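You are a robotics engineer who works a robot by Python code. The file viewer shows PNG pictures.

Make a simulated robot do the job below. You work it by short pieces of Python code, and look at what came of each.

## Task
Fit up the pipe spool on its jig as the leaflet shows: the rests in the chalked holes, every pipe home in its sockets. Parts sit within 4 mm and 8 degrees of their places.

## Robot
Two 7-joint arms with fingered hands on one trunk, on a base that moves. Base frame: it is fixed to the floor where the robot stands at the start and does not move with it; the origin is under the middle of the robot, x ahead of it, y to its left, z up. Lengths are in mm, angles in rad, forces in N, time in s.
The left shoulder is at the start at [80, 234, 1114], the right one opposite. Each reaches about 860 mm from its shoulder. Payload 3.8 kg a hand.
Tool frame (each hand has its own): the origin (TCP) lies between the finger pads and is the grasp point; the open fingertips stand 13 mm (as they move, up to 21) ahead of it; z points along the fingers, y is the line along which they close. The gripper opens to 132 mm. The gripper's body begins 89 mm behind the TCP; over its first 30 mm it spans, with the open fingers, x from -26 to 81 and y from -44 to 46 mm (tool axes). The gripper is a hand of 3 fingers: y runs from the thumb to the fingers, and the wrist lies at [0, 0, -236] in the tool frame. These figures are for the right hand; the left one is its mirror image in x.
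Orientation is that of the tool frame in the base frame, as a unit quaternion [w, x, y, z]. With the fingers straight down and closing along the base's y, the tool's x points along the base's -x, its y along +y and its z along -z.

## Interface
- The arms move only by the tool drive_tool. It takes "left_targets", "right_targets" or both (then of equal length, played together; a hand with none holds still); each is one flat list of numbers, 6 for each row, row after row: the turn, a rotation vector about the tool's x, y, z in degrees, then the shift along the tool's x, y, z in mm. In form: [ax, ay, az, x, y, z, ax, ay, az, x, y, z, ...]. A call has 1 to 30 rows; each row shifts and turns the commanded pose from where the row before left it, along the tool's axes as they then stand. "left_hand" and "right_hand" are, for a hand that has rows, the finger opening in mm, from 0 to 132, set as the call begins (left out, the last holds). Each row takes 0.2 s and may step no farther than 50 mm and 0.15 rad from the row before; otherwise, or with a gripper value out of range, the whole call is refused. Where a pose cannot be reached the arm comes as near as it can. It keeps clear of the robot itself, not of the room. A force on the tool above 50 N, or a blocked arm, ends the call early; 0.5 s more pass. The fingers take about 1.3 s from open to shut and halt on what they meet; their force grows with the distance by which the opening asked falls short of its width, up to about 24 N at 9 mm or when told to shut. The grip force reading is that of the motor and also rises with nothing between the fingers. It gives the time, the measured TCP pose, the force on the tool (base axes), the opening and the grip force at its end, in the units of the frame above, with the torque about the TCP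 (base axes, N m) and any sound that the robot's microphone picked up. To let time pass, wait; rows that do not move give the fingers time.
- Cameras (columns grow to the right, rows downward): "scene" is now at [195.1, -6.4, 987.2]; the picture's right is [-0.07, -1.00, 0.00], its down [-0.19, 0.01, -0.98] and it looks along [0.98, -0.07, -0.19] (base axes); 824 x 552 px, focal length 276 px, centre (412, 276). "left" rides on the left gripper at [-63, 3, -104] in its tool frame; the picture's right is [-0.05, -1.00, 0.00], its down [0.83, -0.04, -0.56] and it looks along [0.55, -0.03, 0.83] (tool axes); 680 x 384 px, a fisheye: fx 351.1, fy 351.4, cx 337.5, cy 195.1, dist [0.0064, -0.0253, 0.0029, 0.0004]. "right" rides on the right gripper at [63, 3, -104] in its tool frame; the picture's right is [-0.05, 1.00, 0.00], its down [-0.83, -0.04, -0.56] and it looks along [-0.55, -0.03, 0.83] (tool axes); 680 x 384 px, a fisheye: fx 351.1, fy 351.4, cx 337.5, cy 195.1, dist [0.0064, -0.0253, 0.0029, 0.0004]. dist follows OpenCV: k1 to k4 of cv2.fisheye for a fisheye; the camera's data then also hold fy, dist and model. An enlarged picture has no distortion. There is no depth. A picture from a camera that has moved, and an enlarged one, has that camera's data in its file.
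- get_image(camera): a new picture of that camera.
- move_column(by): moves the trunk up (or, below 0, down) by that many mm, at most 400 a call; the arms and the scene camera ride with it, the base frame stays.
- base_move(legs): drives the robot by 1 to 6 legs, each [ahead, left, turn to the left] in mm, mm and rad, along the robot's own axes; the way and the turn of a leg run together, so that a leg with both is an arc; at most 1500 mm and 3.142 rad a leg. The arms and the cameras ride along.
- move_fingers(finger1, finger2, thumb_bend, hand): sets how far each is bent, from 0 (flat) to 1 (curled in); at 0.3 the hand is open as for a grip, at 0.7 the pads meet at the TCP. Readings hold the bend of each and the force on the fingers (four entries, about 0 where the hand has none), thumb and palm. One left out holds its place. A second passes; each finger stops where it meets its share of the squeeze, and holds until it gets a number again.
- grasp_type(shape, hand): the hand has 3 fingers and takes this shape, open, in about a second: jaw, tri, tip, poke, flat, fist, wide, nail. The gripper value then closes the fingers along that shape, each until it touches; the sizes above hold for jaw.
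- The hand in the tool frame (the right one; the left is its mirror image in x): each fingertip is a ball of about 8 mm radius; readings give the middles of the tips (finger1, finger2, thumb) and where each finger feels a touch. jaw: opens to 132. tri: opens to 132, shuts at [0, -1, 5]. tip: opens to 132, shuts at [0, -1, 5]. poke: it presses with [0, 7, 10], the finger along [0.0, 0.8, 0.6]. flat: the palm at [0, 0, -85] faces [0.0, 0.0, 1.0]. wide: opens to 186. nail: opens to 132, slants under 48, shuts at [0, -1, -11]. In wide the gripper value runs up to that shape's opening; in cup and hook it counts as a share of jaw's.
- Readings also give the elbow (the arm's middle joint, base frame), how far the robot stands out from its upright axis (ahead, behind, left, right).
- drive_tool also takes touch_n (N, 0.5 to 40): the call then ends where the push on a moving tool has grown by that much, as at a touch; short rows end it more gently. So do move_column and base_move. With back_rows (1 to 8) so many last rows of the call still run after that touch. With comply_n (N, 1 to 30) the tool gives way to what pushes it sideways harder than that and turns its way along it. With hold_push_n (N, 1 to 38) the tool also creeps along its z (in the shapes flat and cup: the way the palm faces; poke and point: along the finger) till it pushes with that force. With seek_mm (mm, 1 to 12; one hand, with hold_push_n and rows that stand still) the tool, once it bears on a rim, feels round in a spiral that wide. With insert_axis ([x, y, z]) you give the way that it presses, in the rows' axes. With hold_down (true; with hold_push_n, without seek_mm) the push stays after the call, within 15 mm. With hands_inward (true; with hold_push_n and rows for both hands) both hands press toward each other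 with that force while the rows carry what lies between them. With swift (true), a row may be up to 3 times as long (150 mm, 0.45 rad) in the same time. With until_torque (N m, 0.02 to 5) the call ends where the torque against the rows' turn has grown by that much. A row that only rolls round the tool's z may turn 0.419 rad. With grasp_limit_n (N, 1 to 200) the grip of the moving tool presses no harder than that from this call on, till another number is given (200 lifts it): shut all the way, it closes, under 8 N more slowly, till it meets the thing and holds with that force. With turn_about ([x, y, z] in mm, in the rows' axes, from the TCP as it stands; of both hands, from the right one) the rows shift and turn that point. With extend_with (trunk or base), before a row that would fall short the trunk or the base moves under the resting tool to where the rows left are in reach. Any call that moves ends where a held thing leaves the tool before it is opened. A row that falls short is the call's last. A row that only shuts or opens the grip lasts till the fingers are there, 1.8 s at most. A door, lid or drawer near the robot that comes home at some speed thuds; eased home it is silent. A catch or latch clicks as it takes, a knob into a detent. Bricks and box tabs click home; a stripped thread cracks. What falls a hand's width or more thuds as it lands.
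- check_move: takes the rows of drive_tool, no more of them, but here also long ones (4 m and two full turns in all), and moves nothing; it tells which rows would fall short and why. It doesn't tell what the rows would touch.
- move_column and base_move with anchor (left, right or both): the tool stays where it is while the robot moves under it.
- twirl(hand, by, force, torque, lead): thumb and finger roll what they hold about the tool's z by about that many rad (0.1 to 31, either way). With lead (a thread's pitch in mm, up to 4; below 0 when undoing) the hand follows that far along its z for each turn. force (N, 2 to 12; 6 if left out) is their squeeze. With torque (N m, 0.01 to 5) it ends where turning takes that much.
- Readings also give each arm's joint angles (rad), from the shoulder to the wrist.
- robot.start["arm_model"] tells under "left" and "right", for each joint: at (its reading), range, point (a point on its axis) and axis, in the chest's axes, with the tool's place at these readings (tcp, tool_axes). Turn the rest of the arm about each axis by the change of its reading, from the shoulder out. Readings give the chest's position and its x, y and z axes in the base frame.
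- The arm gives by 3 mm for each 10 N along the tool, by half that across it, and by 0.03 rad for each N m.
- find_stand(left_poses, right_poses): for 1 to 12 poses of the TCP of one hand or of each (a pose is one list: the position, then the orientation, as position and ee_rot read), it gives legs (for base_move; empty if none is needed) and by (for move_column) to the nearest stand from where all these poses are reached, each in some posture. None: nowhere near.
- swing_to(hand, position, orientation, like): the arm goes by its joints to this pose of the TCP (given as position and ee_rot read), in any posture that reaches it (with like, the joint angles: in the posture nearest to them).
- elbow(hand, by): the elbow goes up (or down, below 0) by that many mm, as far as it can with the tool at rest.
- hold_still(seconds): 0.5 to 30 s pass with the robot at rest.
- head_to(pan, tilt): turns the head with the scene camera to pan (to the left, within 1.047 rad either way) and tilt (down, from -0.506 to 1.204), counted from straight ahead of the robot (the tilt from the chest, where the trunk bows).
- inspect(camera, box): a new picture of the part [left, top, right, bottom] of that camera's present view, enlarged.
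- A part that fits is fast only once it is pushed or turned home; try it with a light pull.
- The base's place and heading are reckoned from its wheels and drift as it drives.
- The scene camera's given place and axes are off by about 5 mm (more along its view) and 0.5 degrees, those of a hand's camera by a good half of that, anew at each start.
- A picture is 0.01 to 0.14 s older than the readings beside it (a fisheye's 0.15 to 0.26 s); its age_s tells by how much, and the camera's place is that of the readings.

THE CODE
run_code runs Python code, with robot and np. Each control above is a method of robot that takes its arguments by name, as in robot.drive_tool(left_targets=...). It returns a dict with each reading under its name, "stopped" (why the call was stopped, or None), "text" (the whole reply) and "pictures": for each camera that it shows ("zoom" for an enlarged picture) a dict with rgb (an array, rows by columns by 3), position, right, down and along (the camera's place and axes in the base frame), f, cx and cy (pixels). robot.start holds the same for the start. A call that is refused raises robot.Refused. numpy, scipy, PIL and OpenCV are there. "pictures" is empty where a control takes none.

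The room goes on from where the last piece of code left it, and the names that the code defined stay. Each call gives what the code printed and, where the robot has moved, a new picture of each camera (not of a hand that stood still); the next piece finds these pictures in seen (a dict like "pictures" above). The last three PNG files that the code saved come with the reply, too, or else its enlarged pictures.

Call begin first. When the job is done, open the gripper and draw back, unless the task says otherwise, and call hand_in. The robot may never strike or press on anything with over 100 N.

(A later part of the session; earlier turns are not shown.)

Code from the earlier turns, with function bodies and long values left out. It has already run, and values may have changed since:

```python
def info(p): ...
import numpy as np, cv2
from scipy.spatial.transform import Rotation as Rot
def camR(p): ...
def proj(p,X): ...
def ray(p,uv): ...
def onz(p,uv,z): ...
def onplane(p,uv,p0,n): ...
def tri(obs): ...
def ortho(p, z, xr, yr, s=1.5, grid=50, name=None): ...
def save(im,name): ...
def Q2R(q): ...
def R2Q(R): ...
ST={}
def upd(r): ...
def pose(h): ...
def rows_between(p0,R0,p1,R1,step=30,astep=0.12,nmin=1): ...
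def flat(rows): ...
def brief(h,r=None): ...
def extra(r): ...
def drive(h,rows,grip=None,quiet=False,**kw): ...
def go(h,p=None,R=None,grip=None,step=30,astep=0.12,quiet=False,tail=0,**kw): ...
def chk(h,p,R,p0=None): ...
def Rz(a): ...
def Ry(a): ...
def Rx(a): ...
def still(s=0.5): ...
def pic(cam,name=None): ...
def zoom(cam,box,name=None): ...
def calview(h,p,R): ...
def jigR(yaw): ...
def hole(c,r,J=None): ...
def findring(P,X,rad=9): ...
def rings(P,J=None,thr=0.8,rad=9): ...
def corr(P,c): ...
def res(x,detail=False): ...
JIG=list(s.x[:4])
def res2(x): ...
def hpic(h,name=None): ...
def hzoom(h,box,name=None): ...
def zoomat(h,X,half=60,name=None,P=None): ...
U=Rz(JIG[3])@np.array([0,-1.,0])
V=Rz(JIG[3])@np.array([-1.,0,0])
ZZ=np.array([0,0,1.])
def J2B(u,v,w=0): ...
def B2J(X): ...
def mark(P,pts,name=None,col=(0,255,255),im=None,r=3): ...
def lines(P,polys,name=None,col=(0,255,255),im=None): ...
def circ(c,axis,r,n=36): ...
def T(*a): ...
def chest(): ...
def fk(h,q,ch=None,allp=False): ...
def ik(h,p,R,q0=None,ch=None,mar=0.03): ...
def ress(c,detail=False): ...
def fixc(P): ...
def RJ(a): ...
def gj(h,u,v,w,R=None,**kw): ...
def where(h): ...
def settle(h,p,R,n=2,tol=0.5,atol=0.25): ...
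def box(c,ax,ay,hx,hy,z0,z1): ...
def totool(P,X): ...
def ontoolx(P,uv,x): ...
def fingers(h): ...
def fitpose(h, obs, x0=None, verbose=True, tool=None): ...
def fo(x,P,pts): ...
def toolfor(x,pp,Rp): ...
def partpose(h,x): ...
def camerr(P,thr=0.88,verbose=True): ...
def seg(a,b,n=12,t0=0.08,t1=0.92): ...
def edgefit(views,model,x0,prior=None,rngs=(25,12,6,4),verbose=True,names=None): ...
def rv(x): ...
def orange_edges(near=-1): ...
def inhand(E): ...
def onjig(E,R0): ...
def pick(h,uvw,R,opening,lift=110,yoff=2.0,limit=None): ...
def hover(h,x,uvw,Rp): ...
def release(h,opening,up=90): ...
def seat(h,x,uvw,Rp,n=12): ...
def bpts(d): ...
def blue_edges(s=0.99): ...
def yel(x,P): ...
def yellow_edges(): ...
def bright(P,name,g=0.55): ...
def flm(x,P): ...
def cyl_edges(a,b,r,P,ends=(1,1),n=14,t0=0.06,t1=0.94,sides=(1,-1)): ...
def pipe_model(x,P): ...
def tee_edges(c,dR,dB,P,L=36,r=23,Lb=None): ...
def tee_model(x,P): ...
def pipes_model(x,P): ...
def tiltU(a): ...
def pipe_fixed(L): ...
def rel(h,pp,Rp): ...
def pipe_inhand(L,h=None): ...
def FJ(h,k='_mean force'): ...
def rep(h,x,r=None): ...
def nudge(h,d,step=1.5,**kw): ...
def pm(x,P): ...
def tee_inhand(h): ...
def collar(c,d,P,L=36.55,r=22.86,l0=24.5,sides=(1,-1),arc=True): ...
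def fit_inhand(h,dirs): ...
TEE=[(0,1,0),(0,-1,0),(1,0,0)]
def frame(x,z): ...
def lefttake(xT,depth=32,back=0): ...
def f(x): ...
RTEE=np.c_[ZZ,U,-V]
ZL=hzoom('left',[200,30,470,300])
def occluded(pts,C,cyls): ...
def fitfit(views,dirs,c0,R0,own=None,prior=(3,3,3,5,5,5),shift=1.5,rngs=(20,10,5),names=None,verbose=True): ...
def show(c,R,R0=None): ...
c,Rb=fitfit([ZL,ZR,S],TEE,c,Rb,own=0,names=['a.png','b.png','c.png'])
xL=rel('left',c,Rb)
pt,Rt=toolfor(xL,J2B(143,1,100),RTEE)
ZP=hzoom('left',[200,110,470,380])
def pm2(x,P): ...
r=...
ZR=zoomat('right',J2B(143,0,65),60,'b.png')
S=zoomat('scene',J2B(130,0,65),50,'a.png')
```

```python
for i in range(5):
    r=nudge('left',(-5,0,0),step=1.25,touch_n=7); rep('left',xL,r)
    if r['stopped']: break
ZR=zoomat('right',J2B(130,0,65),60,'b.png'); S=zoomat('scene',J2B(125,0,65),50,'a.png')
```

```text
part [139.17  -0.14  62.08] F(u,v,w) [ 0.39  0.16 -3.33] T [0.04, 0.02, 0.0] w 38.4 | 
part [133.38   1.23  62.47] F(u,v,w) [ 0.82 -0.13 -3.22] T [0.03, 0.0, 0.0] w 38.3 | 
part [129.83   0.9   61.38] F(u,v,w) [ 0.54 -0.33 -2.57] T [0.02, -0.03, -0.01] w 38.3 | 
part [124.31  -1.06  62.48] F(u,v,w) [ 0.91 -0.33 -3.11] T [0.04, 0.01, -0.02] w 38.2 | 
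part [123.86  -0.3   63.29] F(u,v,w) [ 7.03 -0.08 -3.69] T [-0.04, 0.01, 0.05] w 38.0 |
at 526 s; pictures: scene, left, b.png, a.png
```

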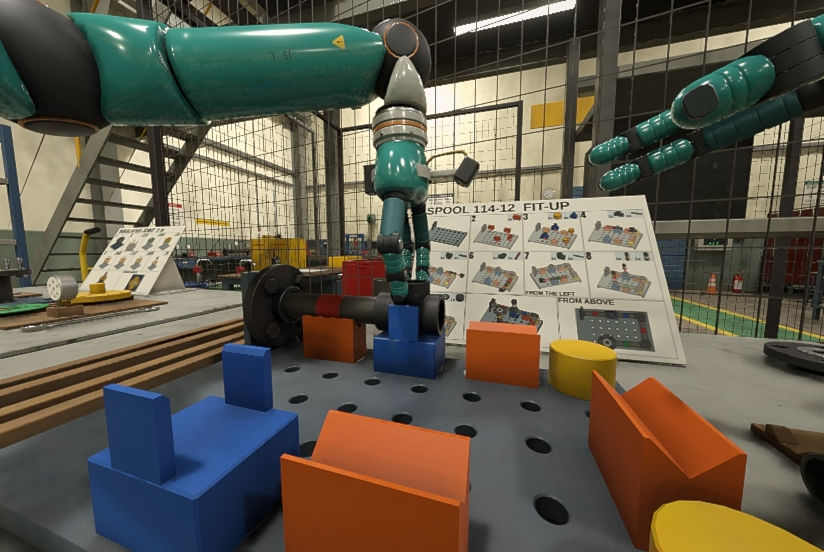

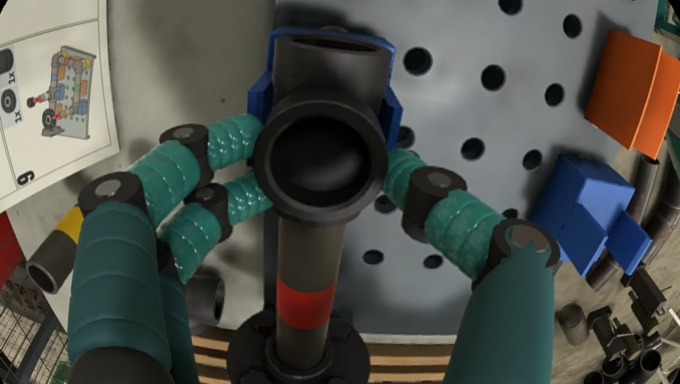

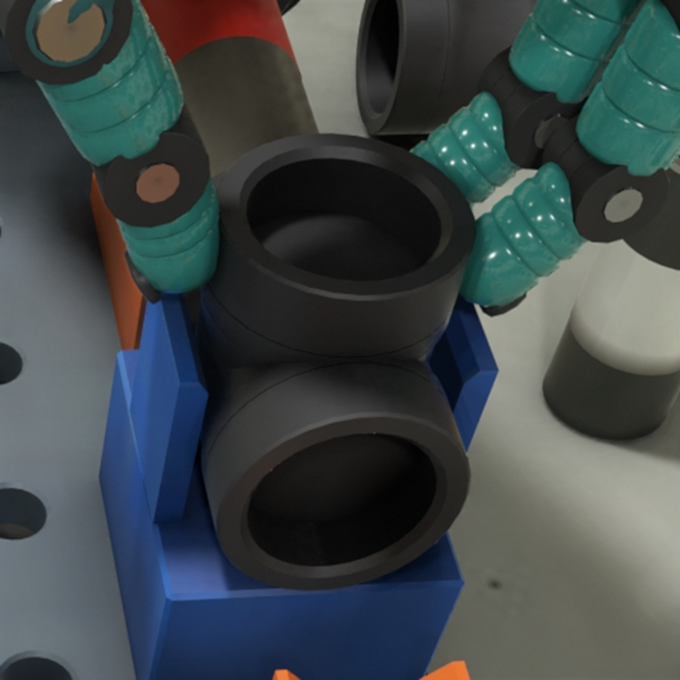

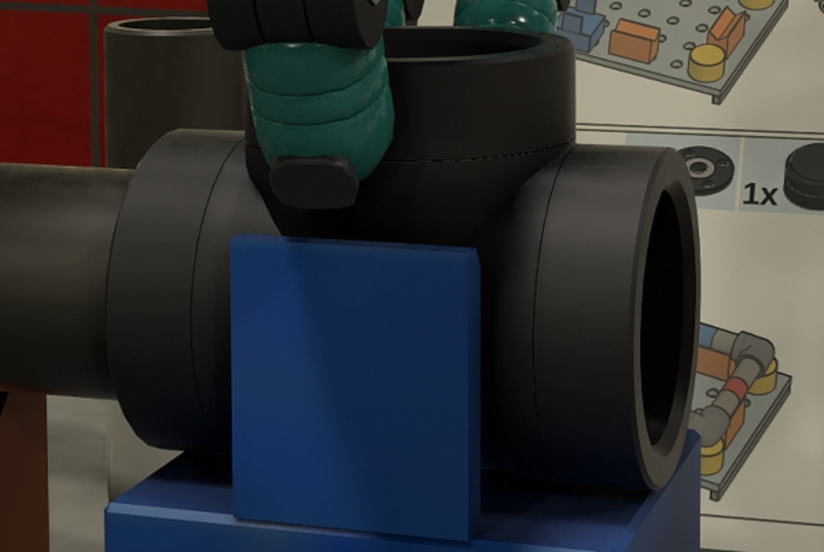

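```python
r=nudge('left',(1.5,0,-1.2),step=1); rep('left',xL,r)
drive('left',[[0]*6]*3,grip=57); still(0.5)
p,R=pose('left'); go('left',p+[0,0,50],R,step=15,quiet=True); still(1)
c=J2B(125,0,62)
ZL=zoomat('left',c+[0,0,10],100); ZR=zoomat('right',c,60); S=zoomat('scene',c+[0,0,5],50)
c,Rb=fitfit([ZL,ZR,S],TEE,c,RTEE,own=0,names=['a.png','b.png','c.png']); show(c,Rb,RTEE)
```

```text
part [124.    -0.38  63.09] F(u,v,w) [ 5.04  0.48 -1.46] T [0.0, -0.01, 0.04] w 38.0 | 
left t 529.6 p [501.8  86.4 987.6] z [-0.007, -0.035, -0.999] y [1.0, -0.023, -0.007] F [0.0, -0.4, 0.2] T [-0.01, -0.01, 0.0] w 56.9 gf 0.0 stop: None
fit [-0.42  0.7   1.86 -0.01  0.04 -0.25 -0.    0.    0.   -0.16 -2.35 -3.13 -1.18 -1.06 -2.3 ] n 199 med 0.48 in2px 0.89
uvw [124.35   0.48  63.86] turn about (u,v,w) [-0.04  0.01 -0.25]
at 532 s; pictures: scene, left, a.png, b.png, c.png
```

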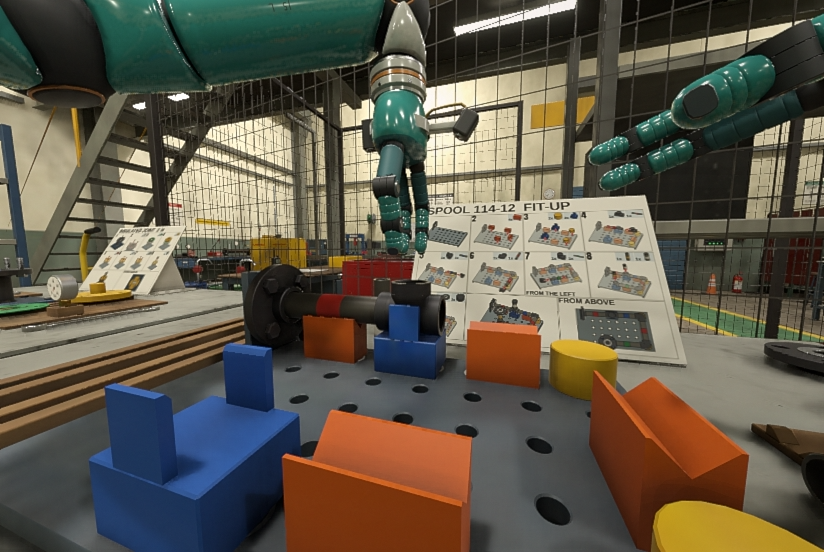

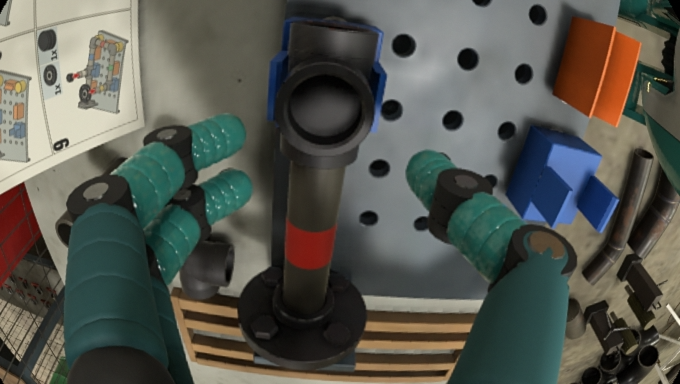

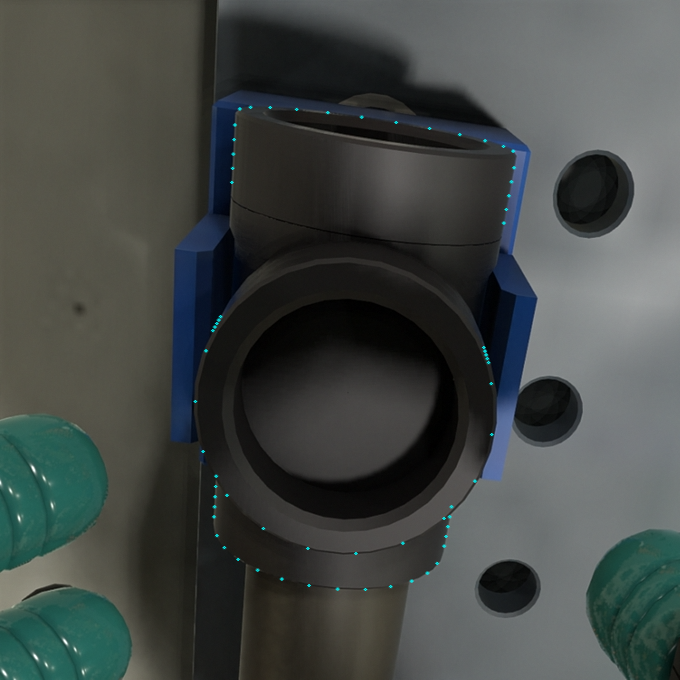

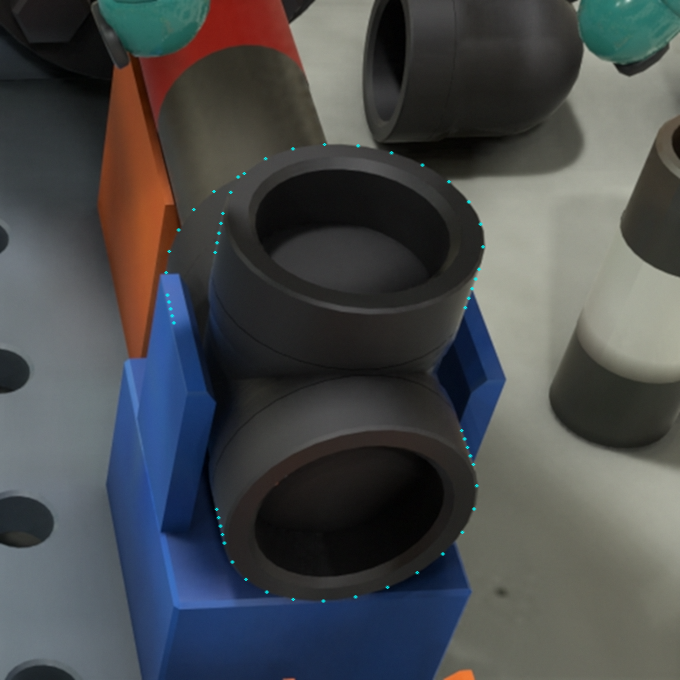

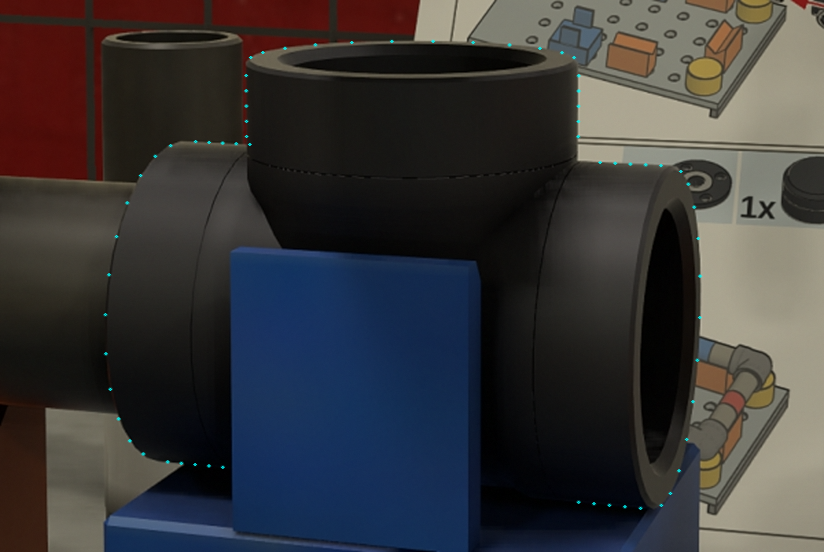

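```python
p,R=pose('left'); go('left',p+[0,0,40],R,quiet=True); gj('left',-120,110,170,RJ(-30),quiet=True,step=40,astep=0.14)
r=upd(robot.move_column(by=55)); print(ST['chest position'],r['stopped']); where('left'); where('right')
print(ik('right',J2B(489,204,0),RJ(-90),[1.2,1.5,-0.9,2.2,1.8,-1.4,1.0]),ik('right',J2B(489,204,0),RJ(90),[1.2,1.5,-0.9,2.2,1.8,-1.4,-2.0]),ik('right',J2B(212,0,67),RJ(90),[1.8,0.6,-1.2,1.4,1.8,-1.4,-1.7]))
gj('right',440,120,170,RJ(-45),quiet=True,step=40,astep=0.14,grip=46)
gj('right',489,190,150,RJ(45),quiet=True,step=40,astep=0.14)
gj('right',489,204,80,RJ(90),astep=0.14); still(0.6)
Z=hzoom('right',[150,0,530,384])
xt=edgefit([Z],pipe_fixed(127.5),[489,204.2,-7.6,0],prior=[3,3,0.5,2],rngs=(12,6,4),names=['a.png'])
```

```text
[-9.2, 0.1, 1176.2] None
left uvw [-119.57  108.57  224.66] yaw -29.8 z [-0.0019, 0.0006, -1.0]
right uvw [303.95  90.58 249.16] yaw -93.55 z [0.177, 0.9071, -0.382]
(array([ 0.49,  1.04, -0.32,  2.48,  1.3 , -1.98,  1.27]), 6.3200767173332775) (array([ 0.49,  1.04, -0.32,  2.48,  1.3 , -1.98, -1.87]), 6.2632634717958995) (array([ 1.76,  0.55, -1.38,  1.38,  1.67, -1.49, -1.86]), 0.000707358033608094)
right t 543.4 p [ 267.5 -256.9  989.9] z [-0.006, 0.008, -1.0] y [-0.955, 0.296, 0.008] F [0.4, 0.0, 0.4] T [0.03, 0.0, 0.01] w 46.2 gf 0.0 stop: None
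   err [ 3.73  1.6  16.16] ang 11.53 q [0.77, 1.183, -0.239, 2.506, 1.698, -2.002, -1.494]
fit [490.36 203.94  -7.86   0.21] n 45 med 0.44 in2px 0.96
at 544 s; pictures: scene, right, left, a.png
```

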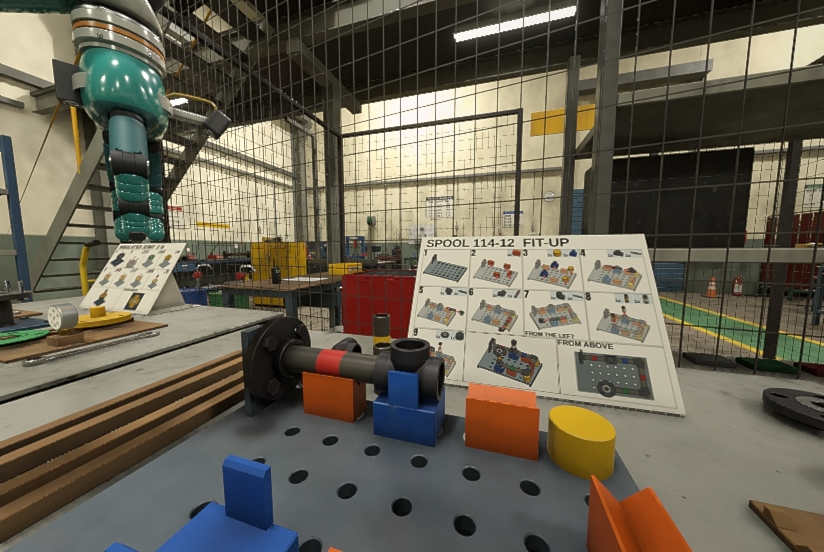

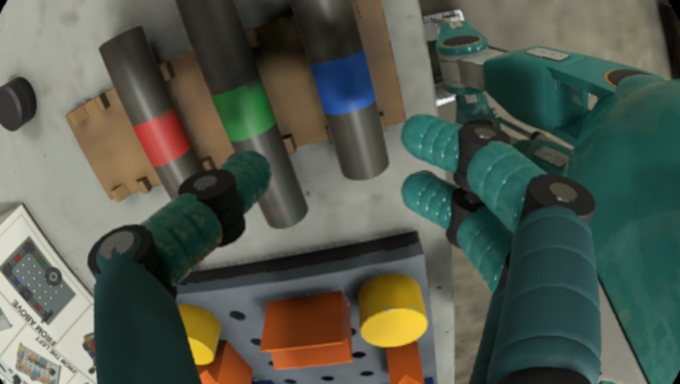

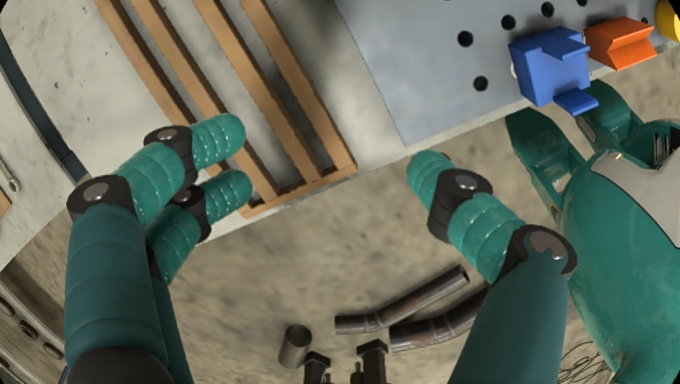

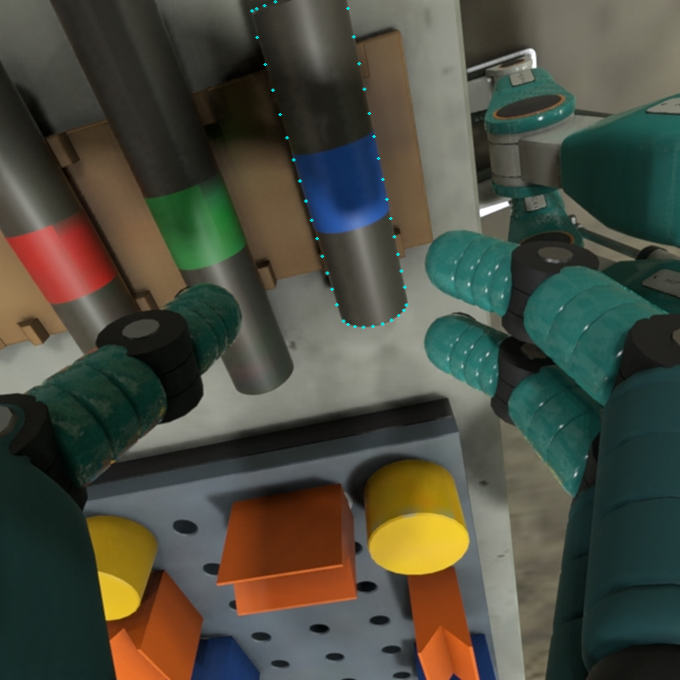

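```python
def tiltV(a): return Rot.from_rotvec(np.radians(a)*U).as_matrix()
print(tiltV(10)@np.array([0,0,-1.])@V)
r=drive('right',[[0,0,0,-0,0,0]]); print(r['text'].split('\n')[-3:])
gj('right',489,170,110,RJ(85))
r=upd(robot.elbow(hand='right',by=80)); print(ST['right_joint angles'],ST['right_elbow'])
for t in(4,8,12):
  for tu in (0,4):
    R=tiltV(-t)@tiltU(-tu)@RJ(90)
    if R[:,2]@V<0: R=tiltV(t)@tiltU(-tu)@RJ(90)
    print(t,tu,[ (np.round(q,2).tolist(),round(e,1)) for q,e in (ik('right',J2B(489,204,w),R) for w in(-2,60))])
```

```text
-0.1736481776669303
right t 544.3 p [ 267.8 -257.   990.2] z [-0.006, 0.005, -1.0] y [-0.955, 0.296, 0.008] F [0.3, -0.8, 0.3] T [0.03, 0.0, -0.02] w 46.2 gf 0.0 stop: None
['chest position: [-9.9, -0.2, 1177.4]', 'chest axes: [[0.987, 0.0, -0.1609], [0.0, 1.0, 0.0], [0.1609, 0.0, 0.987]]', 'head pan, tilt: [0.201, 0.098]']
right t 545.2 p [ 297.7 -263.2 1004.5] z [-0.002, -0.001, -1.0] y [-0.982, 0.189, 0.001] F [-0.4, -0.2, 0.3] T [0.01, -0.01, -0.01] w 46.2 gf 0.1 stop: None
   err [ 0.1  -1.31  0.76] ang 0.18 q [0.885, 1.267, -0.333, 2.407, 1.717, -1.934, -1.684]
[1.161, 1.517, -0.717, 2.426, 1.784, -1.639, -1.742] [169.4, -529.7, 1213.7]
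4 0 [([0.82, 1.39, -0.78, 2.48, 1.45, -1.56, -1.78], 0.0), ([0.69, 1.16, -0.29, 2.48, 1.62, -1.98, -1.75], 1.2)]
4 4 [([0.84, 1.49, -0.83, 2.48, 1.49, -1.41, -1.84], 0.0), ([0.6, 1.16, -0.19, 2.48, 1.62, -1.94, -1.8], 0.2)]
8 0 [([0.93, 1.41, -0.9, 2.43, 1.53, -1.52, -1.82], 0.0), ([1.05, 1.48, -0.8, 2.45, 1.75, -1.59, -1.81], 0.0)]
8 4 [([0.88, 1.47, -0.87, 2.43, 1.56, -1.43, -1.88], 0.0), ([1.0, 1.54, -0.77, 2.45, 1.77, -1.5, -1.88], 0.0)]
12 0 [([0.95, 1.39, -0.91, 2.37, 1.6, -1.55, -1.86], 0.0), ([1.06, 1.45, -0.81, 2.39, 1.8, -1.63, -1.84], 0.0)]
12 4 [([0.9, 1.44, -0.88, 2.37, 1.63, -1.47, -1.92], 0.0), ([1.01, 1.51, -0.78, 2.39, 1.82, -1.55, -1.9], 0.0)]
at 546 s; pictures: scene, right
```

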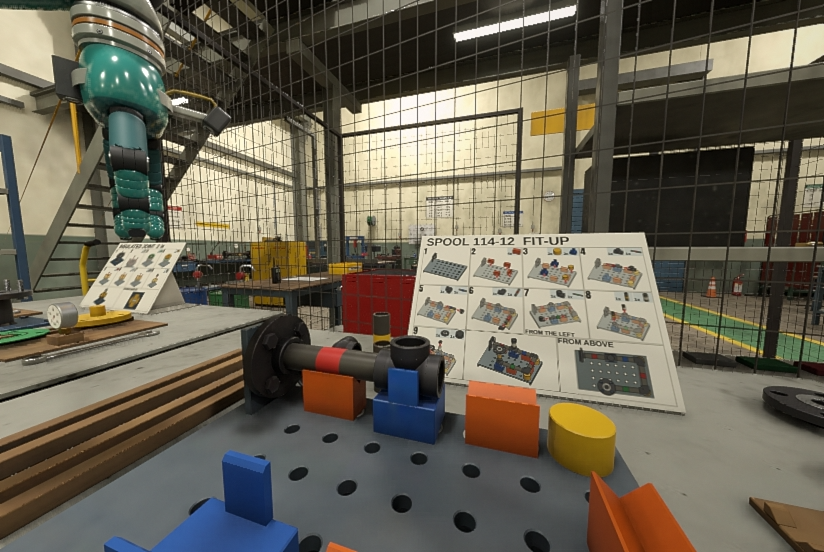

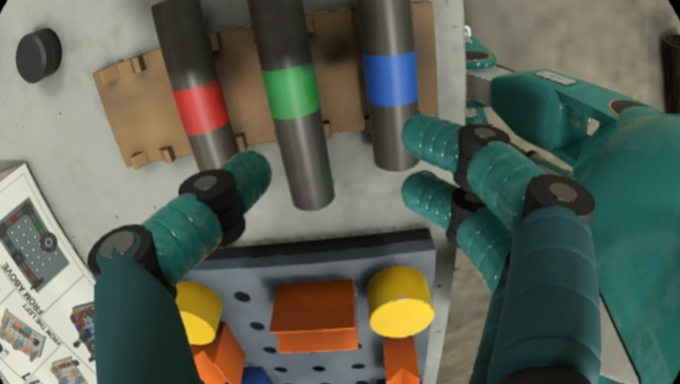

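```python
RPb=tiltV(-7)@tiltU(-2)@RJ(90)
go('right',J2B(490,204,-2)-RPb[:,2]*60,RPb,grip=43); still(0.6)
Z=hzoom('right',[150,0,530,384])
xt=edgefit([Z],pipe_fixed(127.5),[490,204,-7.6,0],prior=[3,3,0.5,2],rngs=(12,6,4))
cp=J2B(xt[0],xt[1],-7.6); tp=B2J(cp-RPb[:,2]*5.0+U*2)
pick('right',tp,RPb,43,lift=0,yoff=0.0); print(ST['right_joint angles'])
p,R=pose('right'); xo=np.r_[R.T@(cp-p),0,2,0]
go('right',p-R[:,2]*35,R,step=10,quiet=True); gj('right',470,130,140,tiltU(-2)@RJ(90),step=25); still(0.6); print(ST['right_mean force']); fingers('right')
robot.head_to(pan=-0.7,tilt=0.2); still()
Z=hzoom('right',[150,0,530,384]); S=zoomat('scene',pose('right')[0],80)
print(xo); x2=edgefit([Z],pipe_inhand(127.5,'right'),xo,prior=[2,3,1,0.01,2,3],rngs=(12,6,4),names=['a.png'])
x3=edgefit([Z,S],pipe_inhand(127.5,'right'),xo,prior=[2,3,3,0.01,3,3],rngs=(12,6,4),names=['a.png','b.png'])
```

```text
right t 547.2 p [ 271.1 -261.8  950.5] z [-0.122, 0.046, -0.991] y [-0.987, 0.1, 0.126] F [-0.6, 0.0, 0.1] T [0.01, 0.0, -0.04] w 43.2 gf 0.1 stop: None
   err [ 0.37  0.5  -0.75] ang 0.27 q [1.011, 1.506, -0.775, 2.433, 1.735, -1.548, -1.857]
fit [489.73 205.15  -7.86   0.13] n 42 med 0.36 in2px 1.0
right uvw [491.72 205.    -2.74] yaw 90.18 z [-0.1176, 0.0496, -0.9918]
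right t 553.0 p [ 262.9 -261.1  891. ] z [-0.118, 0.05, -0.992] y [-0.988, 0.096, 0.122] F [1.3, -0.5, -0.4] T [-0.02, 0.01, 0.0] w 30.4 gf 24.0 stop: None
  bend [0.62, 0.62, 0.61] ff [10.8, 9.6, 0.0, 0.0, 21.1, 0.1] tips [[12.1, 20.5, 4.5], [-11.6, 20.6, 4.3], [0.4, -23.3, 2.8]]
[0.881, 1.454, -0.862, 2.442, 1.529, -1.466, -1.855]
right t 555.9 p [ 340.5 -247.3 1034.1] z [0.0, 0.033, -0.999] y [-0.995, 0.104, 0.003] F [-0.1, 0.3, -3.0] T [0.0, -0.02, 0.0] w 30.2 gf 24.0 stop: None
   err [ 1.2  -0.32  0.36] ang 0.35 q [1.269, 1.405, -0.716, 2.258, 1.819, -1.73, -1.852]
[-0.15, -0.03, -2.69]
  bend [0.62, 0.62, 0.61] ff [10.5, 9.6, 0.0, 0.0, 20.0, 0.0] tips [[12.1, 20.5, 4.5], [-11.6, 20.6, 4.3], [0.4, -23.3, 2.8]]
[-1.76 -0.06  4.96  0.    2.    0.  ]
fit [-2.16  0.13  4.98 -0.    1.52 -0.07] n 61 med 0.42 in2px 0.97
fit [-2.2   0.14  5.12 -0.    1.87 -0.03] n 120 med 0.5 in2px 0.88
at 559 s; pictures: scene, right, a.png, b.png
```

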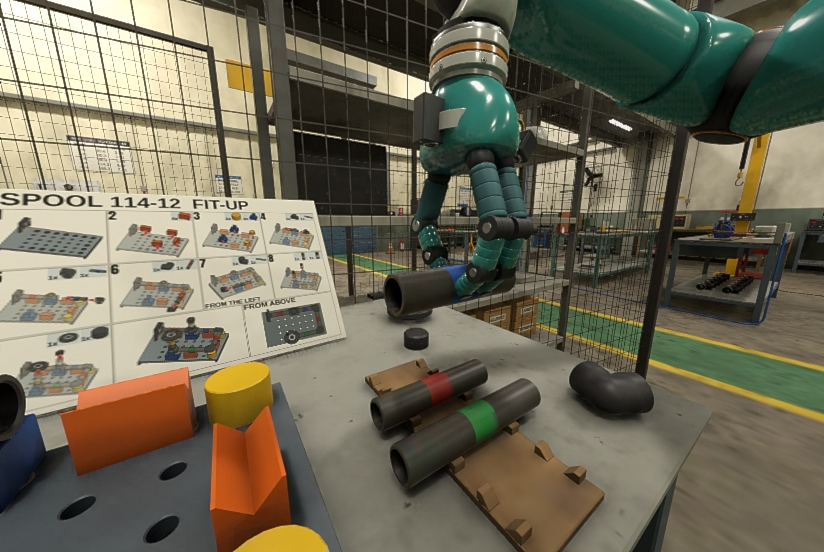

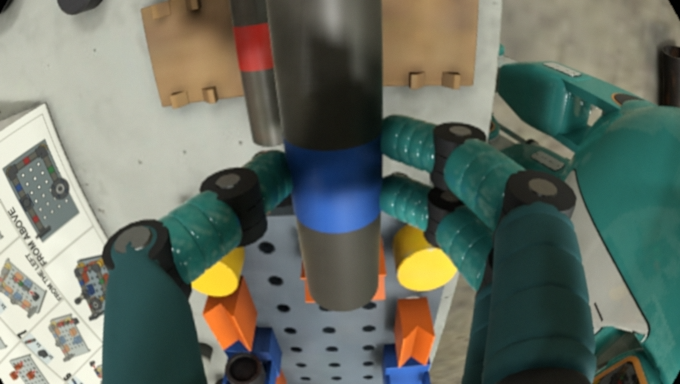

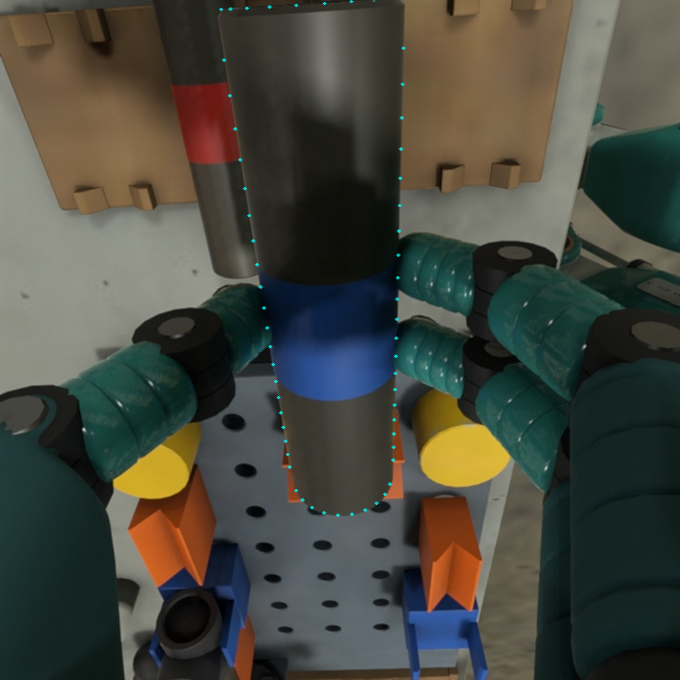

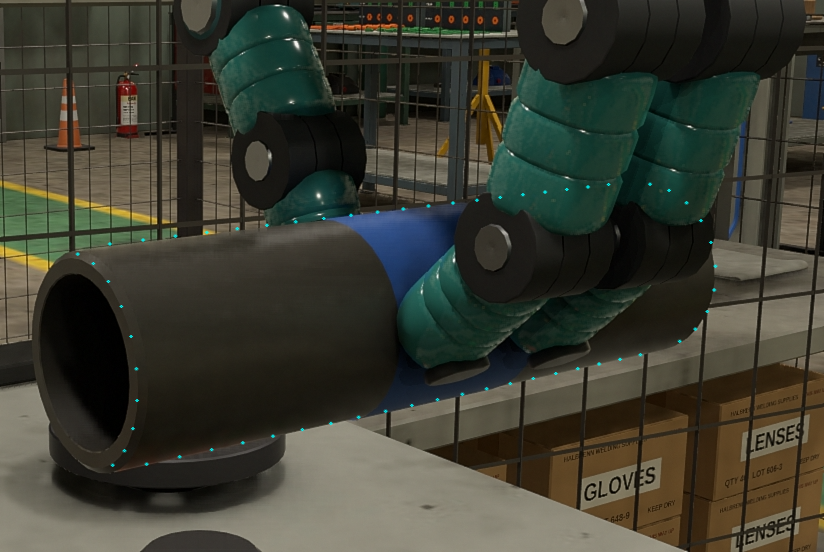

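```python
xo=x3.copy()
robot.head_to(pan=0.05,tilt=0.3)
pt,Rt=toolfor(xo,J2B(232,0,135),RJ(90)); go('right',pt,Rt,step=35,quiet=True)
hover('right',xo,(232,0,72),RJ(90)); brief('right')
pp=B2J(partpose('right',xo)[0])
r=nudge('right',(231.5-pp[0],-pp[1],-13),touch_n=3.5); rep('right',xo,r)
S=zoomat('scene',J2B(190,0,62),55,'a.png'); Z=hzoom('right',[200,110,470,380],'b.png')
```

```text
right uvw [234.72  -1.37  77.46] yaw 90.21 z [0.0113, 0.0292, -0.9995]
part at [232.37  -1.26  72.41]
right t 565.7 p [493.5 -26.  971.2] z [0.011, 0.029, -1.0] y [-0.995, 0.096, -0.008] F [-0.4, -0.3, -3.0] T [-0.01, -0.02, -0.01] w 30.1 gf 23.8 stop: None
part [230.91   0.28  63.11] F(u,v,w) [ 0.21 -1.04 -1.58] T [0.05, -0.02, 0.0] w 29.7 | stopped in row 9 (right hand): the force on the tool changed
at 569 s; pictures: scene, right, a.png, b.png
```

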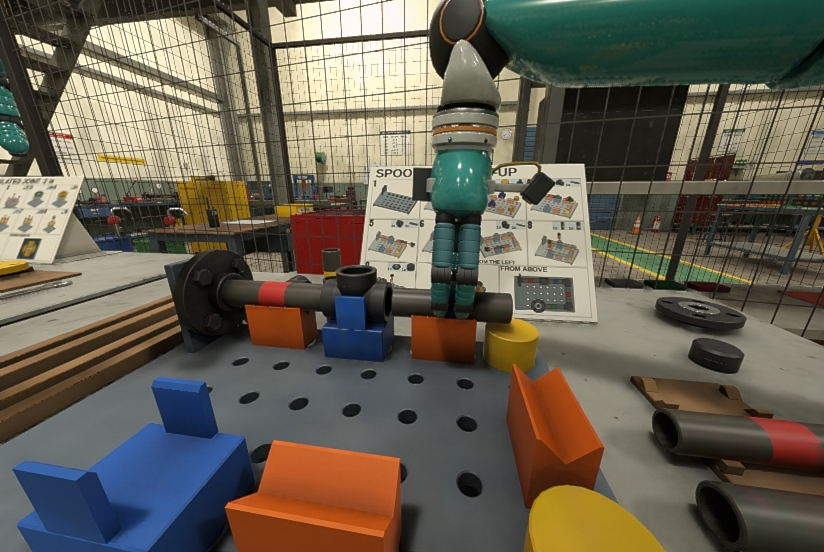

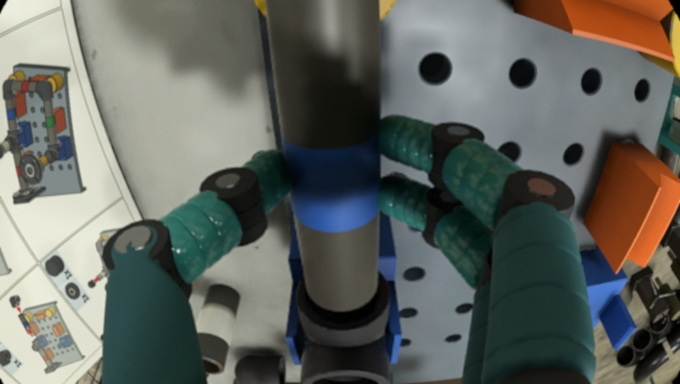

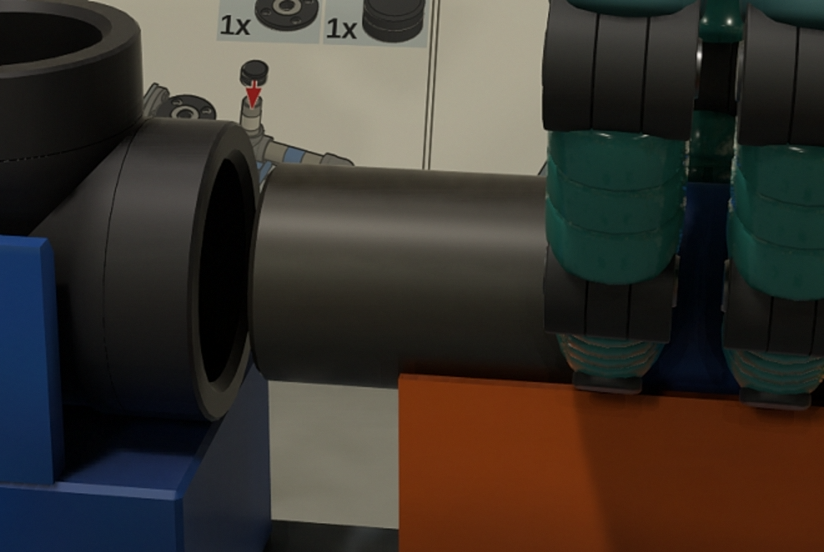

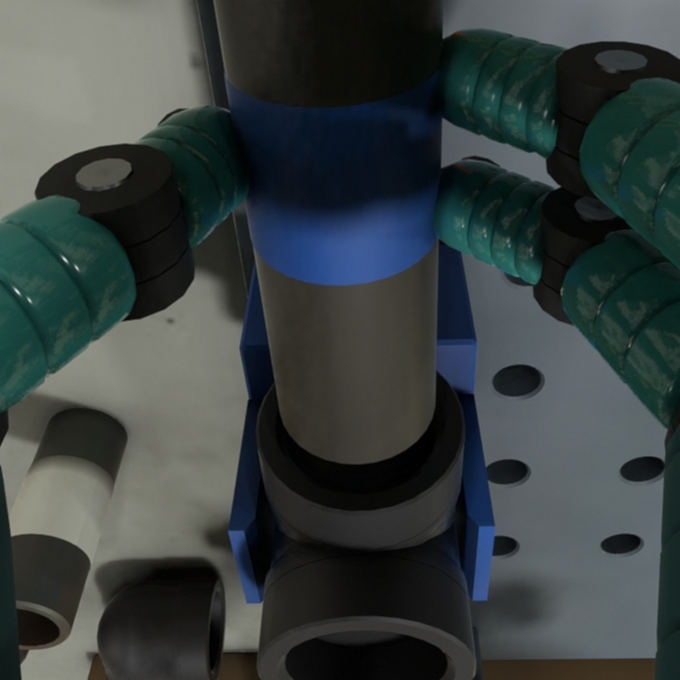

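```python
for i in range(5):
    r=nudge('right',(-6,0,0),touch_n=10); rep('right',xo,r)
    if r['stopped'] or FJ('right')[0]>6: break
S=zoomat('scene',J2B(170,0,62),55,'a.png')
```

```text
part [224.69   0.41  63.01] F(u,v,w) [ 0.5  -0.49 -2.51] T [0.05, 0.01, -0.01] w 29.3 | 
part [218.82   0.99  63.61] F(u,v,w) [ 0.01 -0.47 -2.62] T [0.02, 0.03, 0.02] w 29.3 | 
part [213.71   1.11  64.81] F(u,v,w) [-0.13  0.2  -2.64] T [0.03, 0.0, -0.02] w 29.2 | 
part [211.24   0.46  63.1 ] F(u,v,w) [ 8.54  0.31 -1.87] T [0.0, -0.01, -0.02] w 29.2 |
at 575 s; pictures: scene, right, a.png
```

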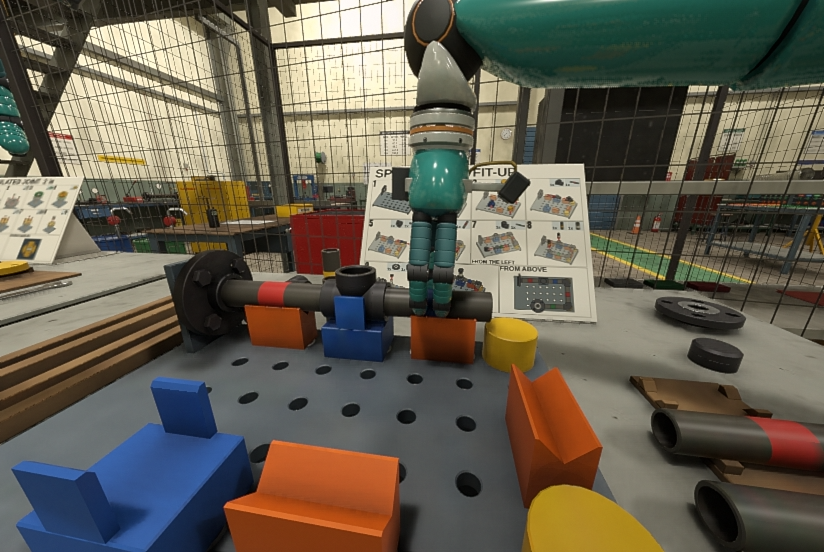

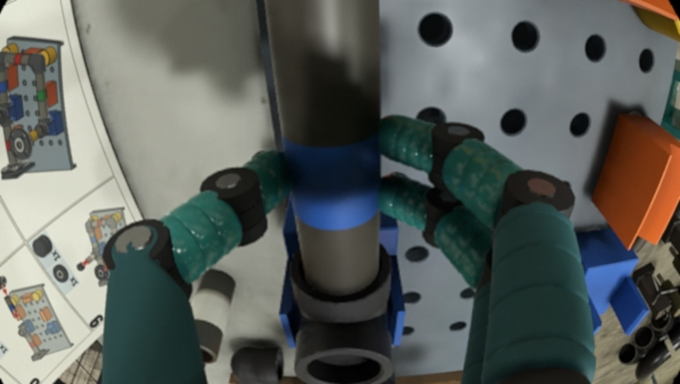

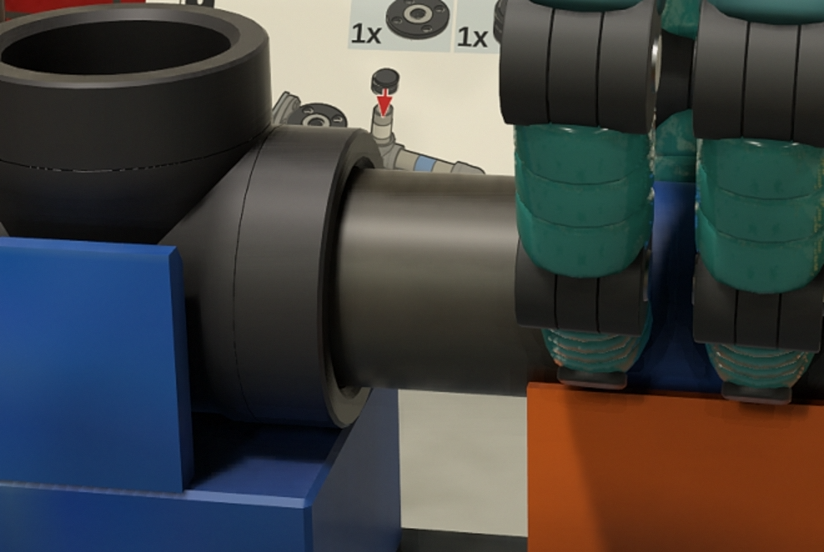

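```python
r=nudge('right',(1.5,0,-1),step=1); rep('right',xo,r)
release('right',50,90)
S=zoomat('scene',J2B(212,0,62),70)
def pm(x,P):
    c=J2B(*x[:3]); return cyl_edges(c-U*63.75,c+U*63.75,16.7,P,ends=(0,1),t0=0.15)
xx=edgefit([S],pm,[212,0,62],prior=[3,0.3,3],rngs=(12,6,4))
gj('right',500,100,160,RJ(45),quiet=True,step=40,astep=0.14,grip=80); gj('right',680,180,120,RJ(0),astep=0.14); 
robot.head_to(pan=-1.04,tilt=0.4); still(0.6)
EZ=zoomat('right',J2B(680,190,-5),110,'a.png'); ES=zoomat('scene',J2B(680,190,-5),50,'b.png')
```

```text
part [211.31   0.34  62.91] F(u,v,w) [ 6.68  0.93 -0.42] T [-0.02, 0.0, 0.01] w 29.2 | 
right t 578.9 p [493.9  -6.2 962.2] z [0.011, 0.032, -0.999] y [-0.995, 0.099, -0.008] F [-0.3, -0.9, -0.9] T [0.02, 0.02, 0.0] w 50.0 gf 0.1 stop: None
right uvw [211.35   0.08 158.36] yaw 90.05 z [0.0115, 0.032, -0.9994]
fit [212.22  -0.02  61.36] n 31 med 0.54 in2px 0.87
right t 584.7 p [ 268.8 -450.9 1014.7] z [0.0, 0.002, -1.0] y [0.102, 0.995, 0.002] F [-0.7, 1.1, 0.4] T [-0.01, 0.0, 0.02] w 77.5 gf 0.0 stop: None
   err [0.23 0.04 0.96] ang 0.16 q [1.18, 2.192, -1.124, 2.231, 1.937, -1.29, -1.112]
at 587 s; pictures: scene, right, a.png, b.png
```

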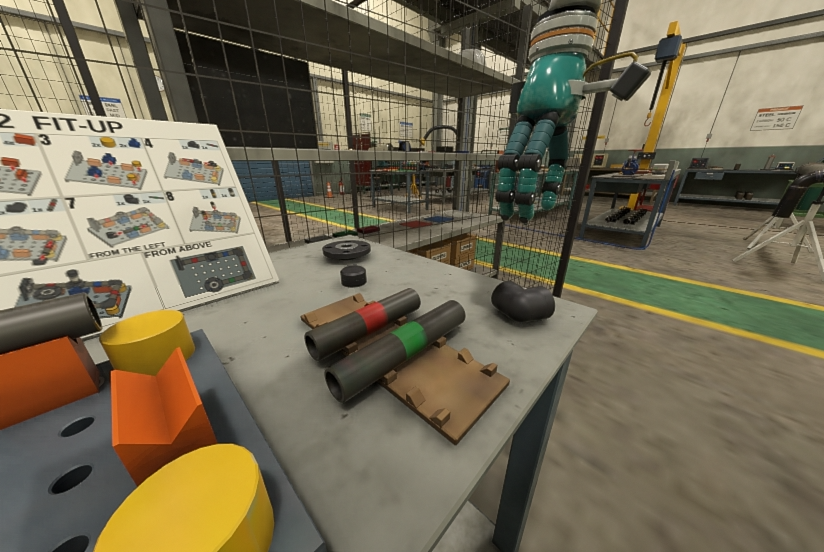

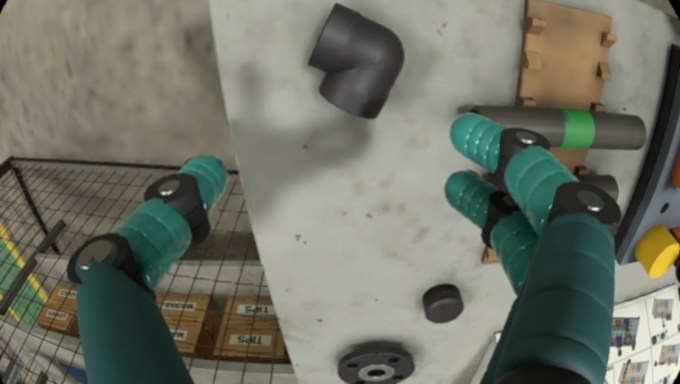

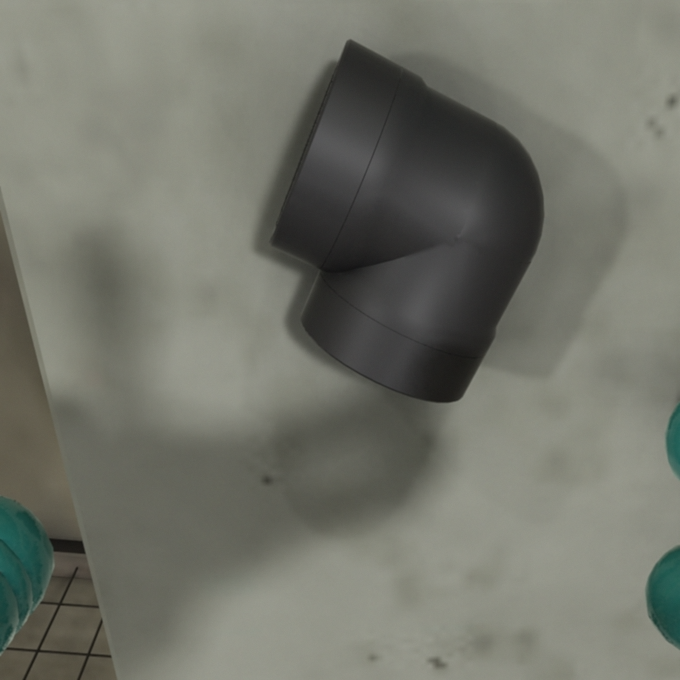

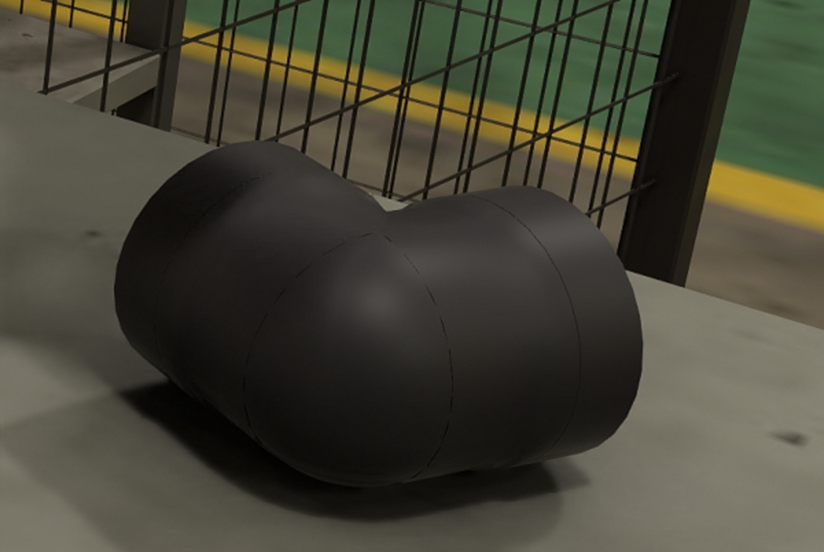

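```python
RS=21.3
def sphere_arc(c,dirs_w,P,r=None):
    r=r or RS
    C=np.asarray(P['position'],float); e=C-c; D=np.linalg.norm(e); e/=D; cc=c+e*r*r/D; rr=r*np.sqrt(1-(r/D)**2)
    o=-(dirs_w[0]+dirs_w[1]); o=o-(o@e)*e; o/=np.linalg.norm(o); f=np.cross(e,o); t=np.radians(np.linspace(-35,35,14))[:,None]
    return cc+rr*(np.cos(t)*o+np.sin(t)*f)
ELB=[(1,0,0),(0,1,0)]
def fitfit(views,dirs,c0,R0,own=None,prior=(3,3,3,5,5,5),shift=1.5,rngs=(20,10,5),names=None,verbose=True):
    def parts(x,P):
        i=[k for k,v in enumerate(views) if v is P][0]
        c=c0+x[:3]+(x[6+3*i:9+3*i] if i!=own else 0); Rb=rv(x[3:6])@R0; E=[]; dw=[Rb@np.array(d,float) for d in dirs]
        for d in dw: E+=collar(c,d,P)
        if len(dirs)==2: E.append(sphere_arc(c,dw,P))
        return E,c,Rb
    x=np.zeros(6+3*len(views))
    for rg in (rngs[:1],rngs[1:]):
        masks={}
        for i,P in enumerate(views):
            E,c,Rb=parts(x,P); cy=[(c,Rb@np.array(d,float),36.55,22.86 if len(dirs)==3 else 21.5) for d in dirs]
            masks[i]=[~occluded(e,np.asarray(P['position'],float),cy) for e in E]
        def m(xx,P):
            i=[k for k,v in enumerate(views) if v is P][0]
            return [e[k] for e,k in zip(parts(xx,P)[0],masks[i]) if k.sum()>=3]
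        x=edgefit(views,m,x,prior=list(prior)+[shift]*(3*len(views)),rngs=rg,verbose=verbose and len(rg)>1,names=names if len(rg)>1 else None)
    return c0+x[:3],rv(x[3:6])@R0
zt=JIG[2]-10
c0=onz(EZ,(455,212),zt); a=onz(EZ,(308,148),zt)-c0; b=onz(EZ,(388,345),zt)-c0; print(B2J(c0),a,b)
a/=np.linalg.norm(a); R0=frame(a,ZZ*np.sign(np.cross(a,b)[2])); print(R0)
cE,RE=fitfit([EZ,ES],ELB,c0,R0,own=0,rngs=(30,15,8,4),names=['a.png','b.png']); show(cE,RE); print(RE.round(3))
```

```text
[653.21 193.33 -10.  ] [-18.74 -31.72   0.  ] [ 29.04 -19.79   0.  ]
[[-0.51  0.86  0.  ]
 [-0.86 -0.51  0.  ]
 [ 0.    0.    1.  ]]
fit [ 0.57 -1.3   1.53 -1.47  0.02 -2.72 -0.    0.    0.   -0.    0.32 -0.53] n 128 med 0.47 in2px 0.95
uvw [654.45 192.64  -8.47]
[[-0.55  0.84  0.  ]
 [-0.84 -0.55  0.03]
 [ 0.02  0.01  1.  ]]
at 587 s; pictures: a.png, b.png
```

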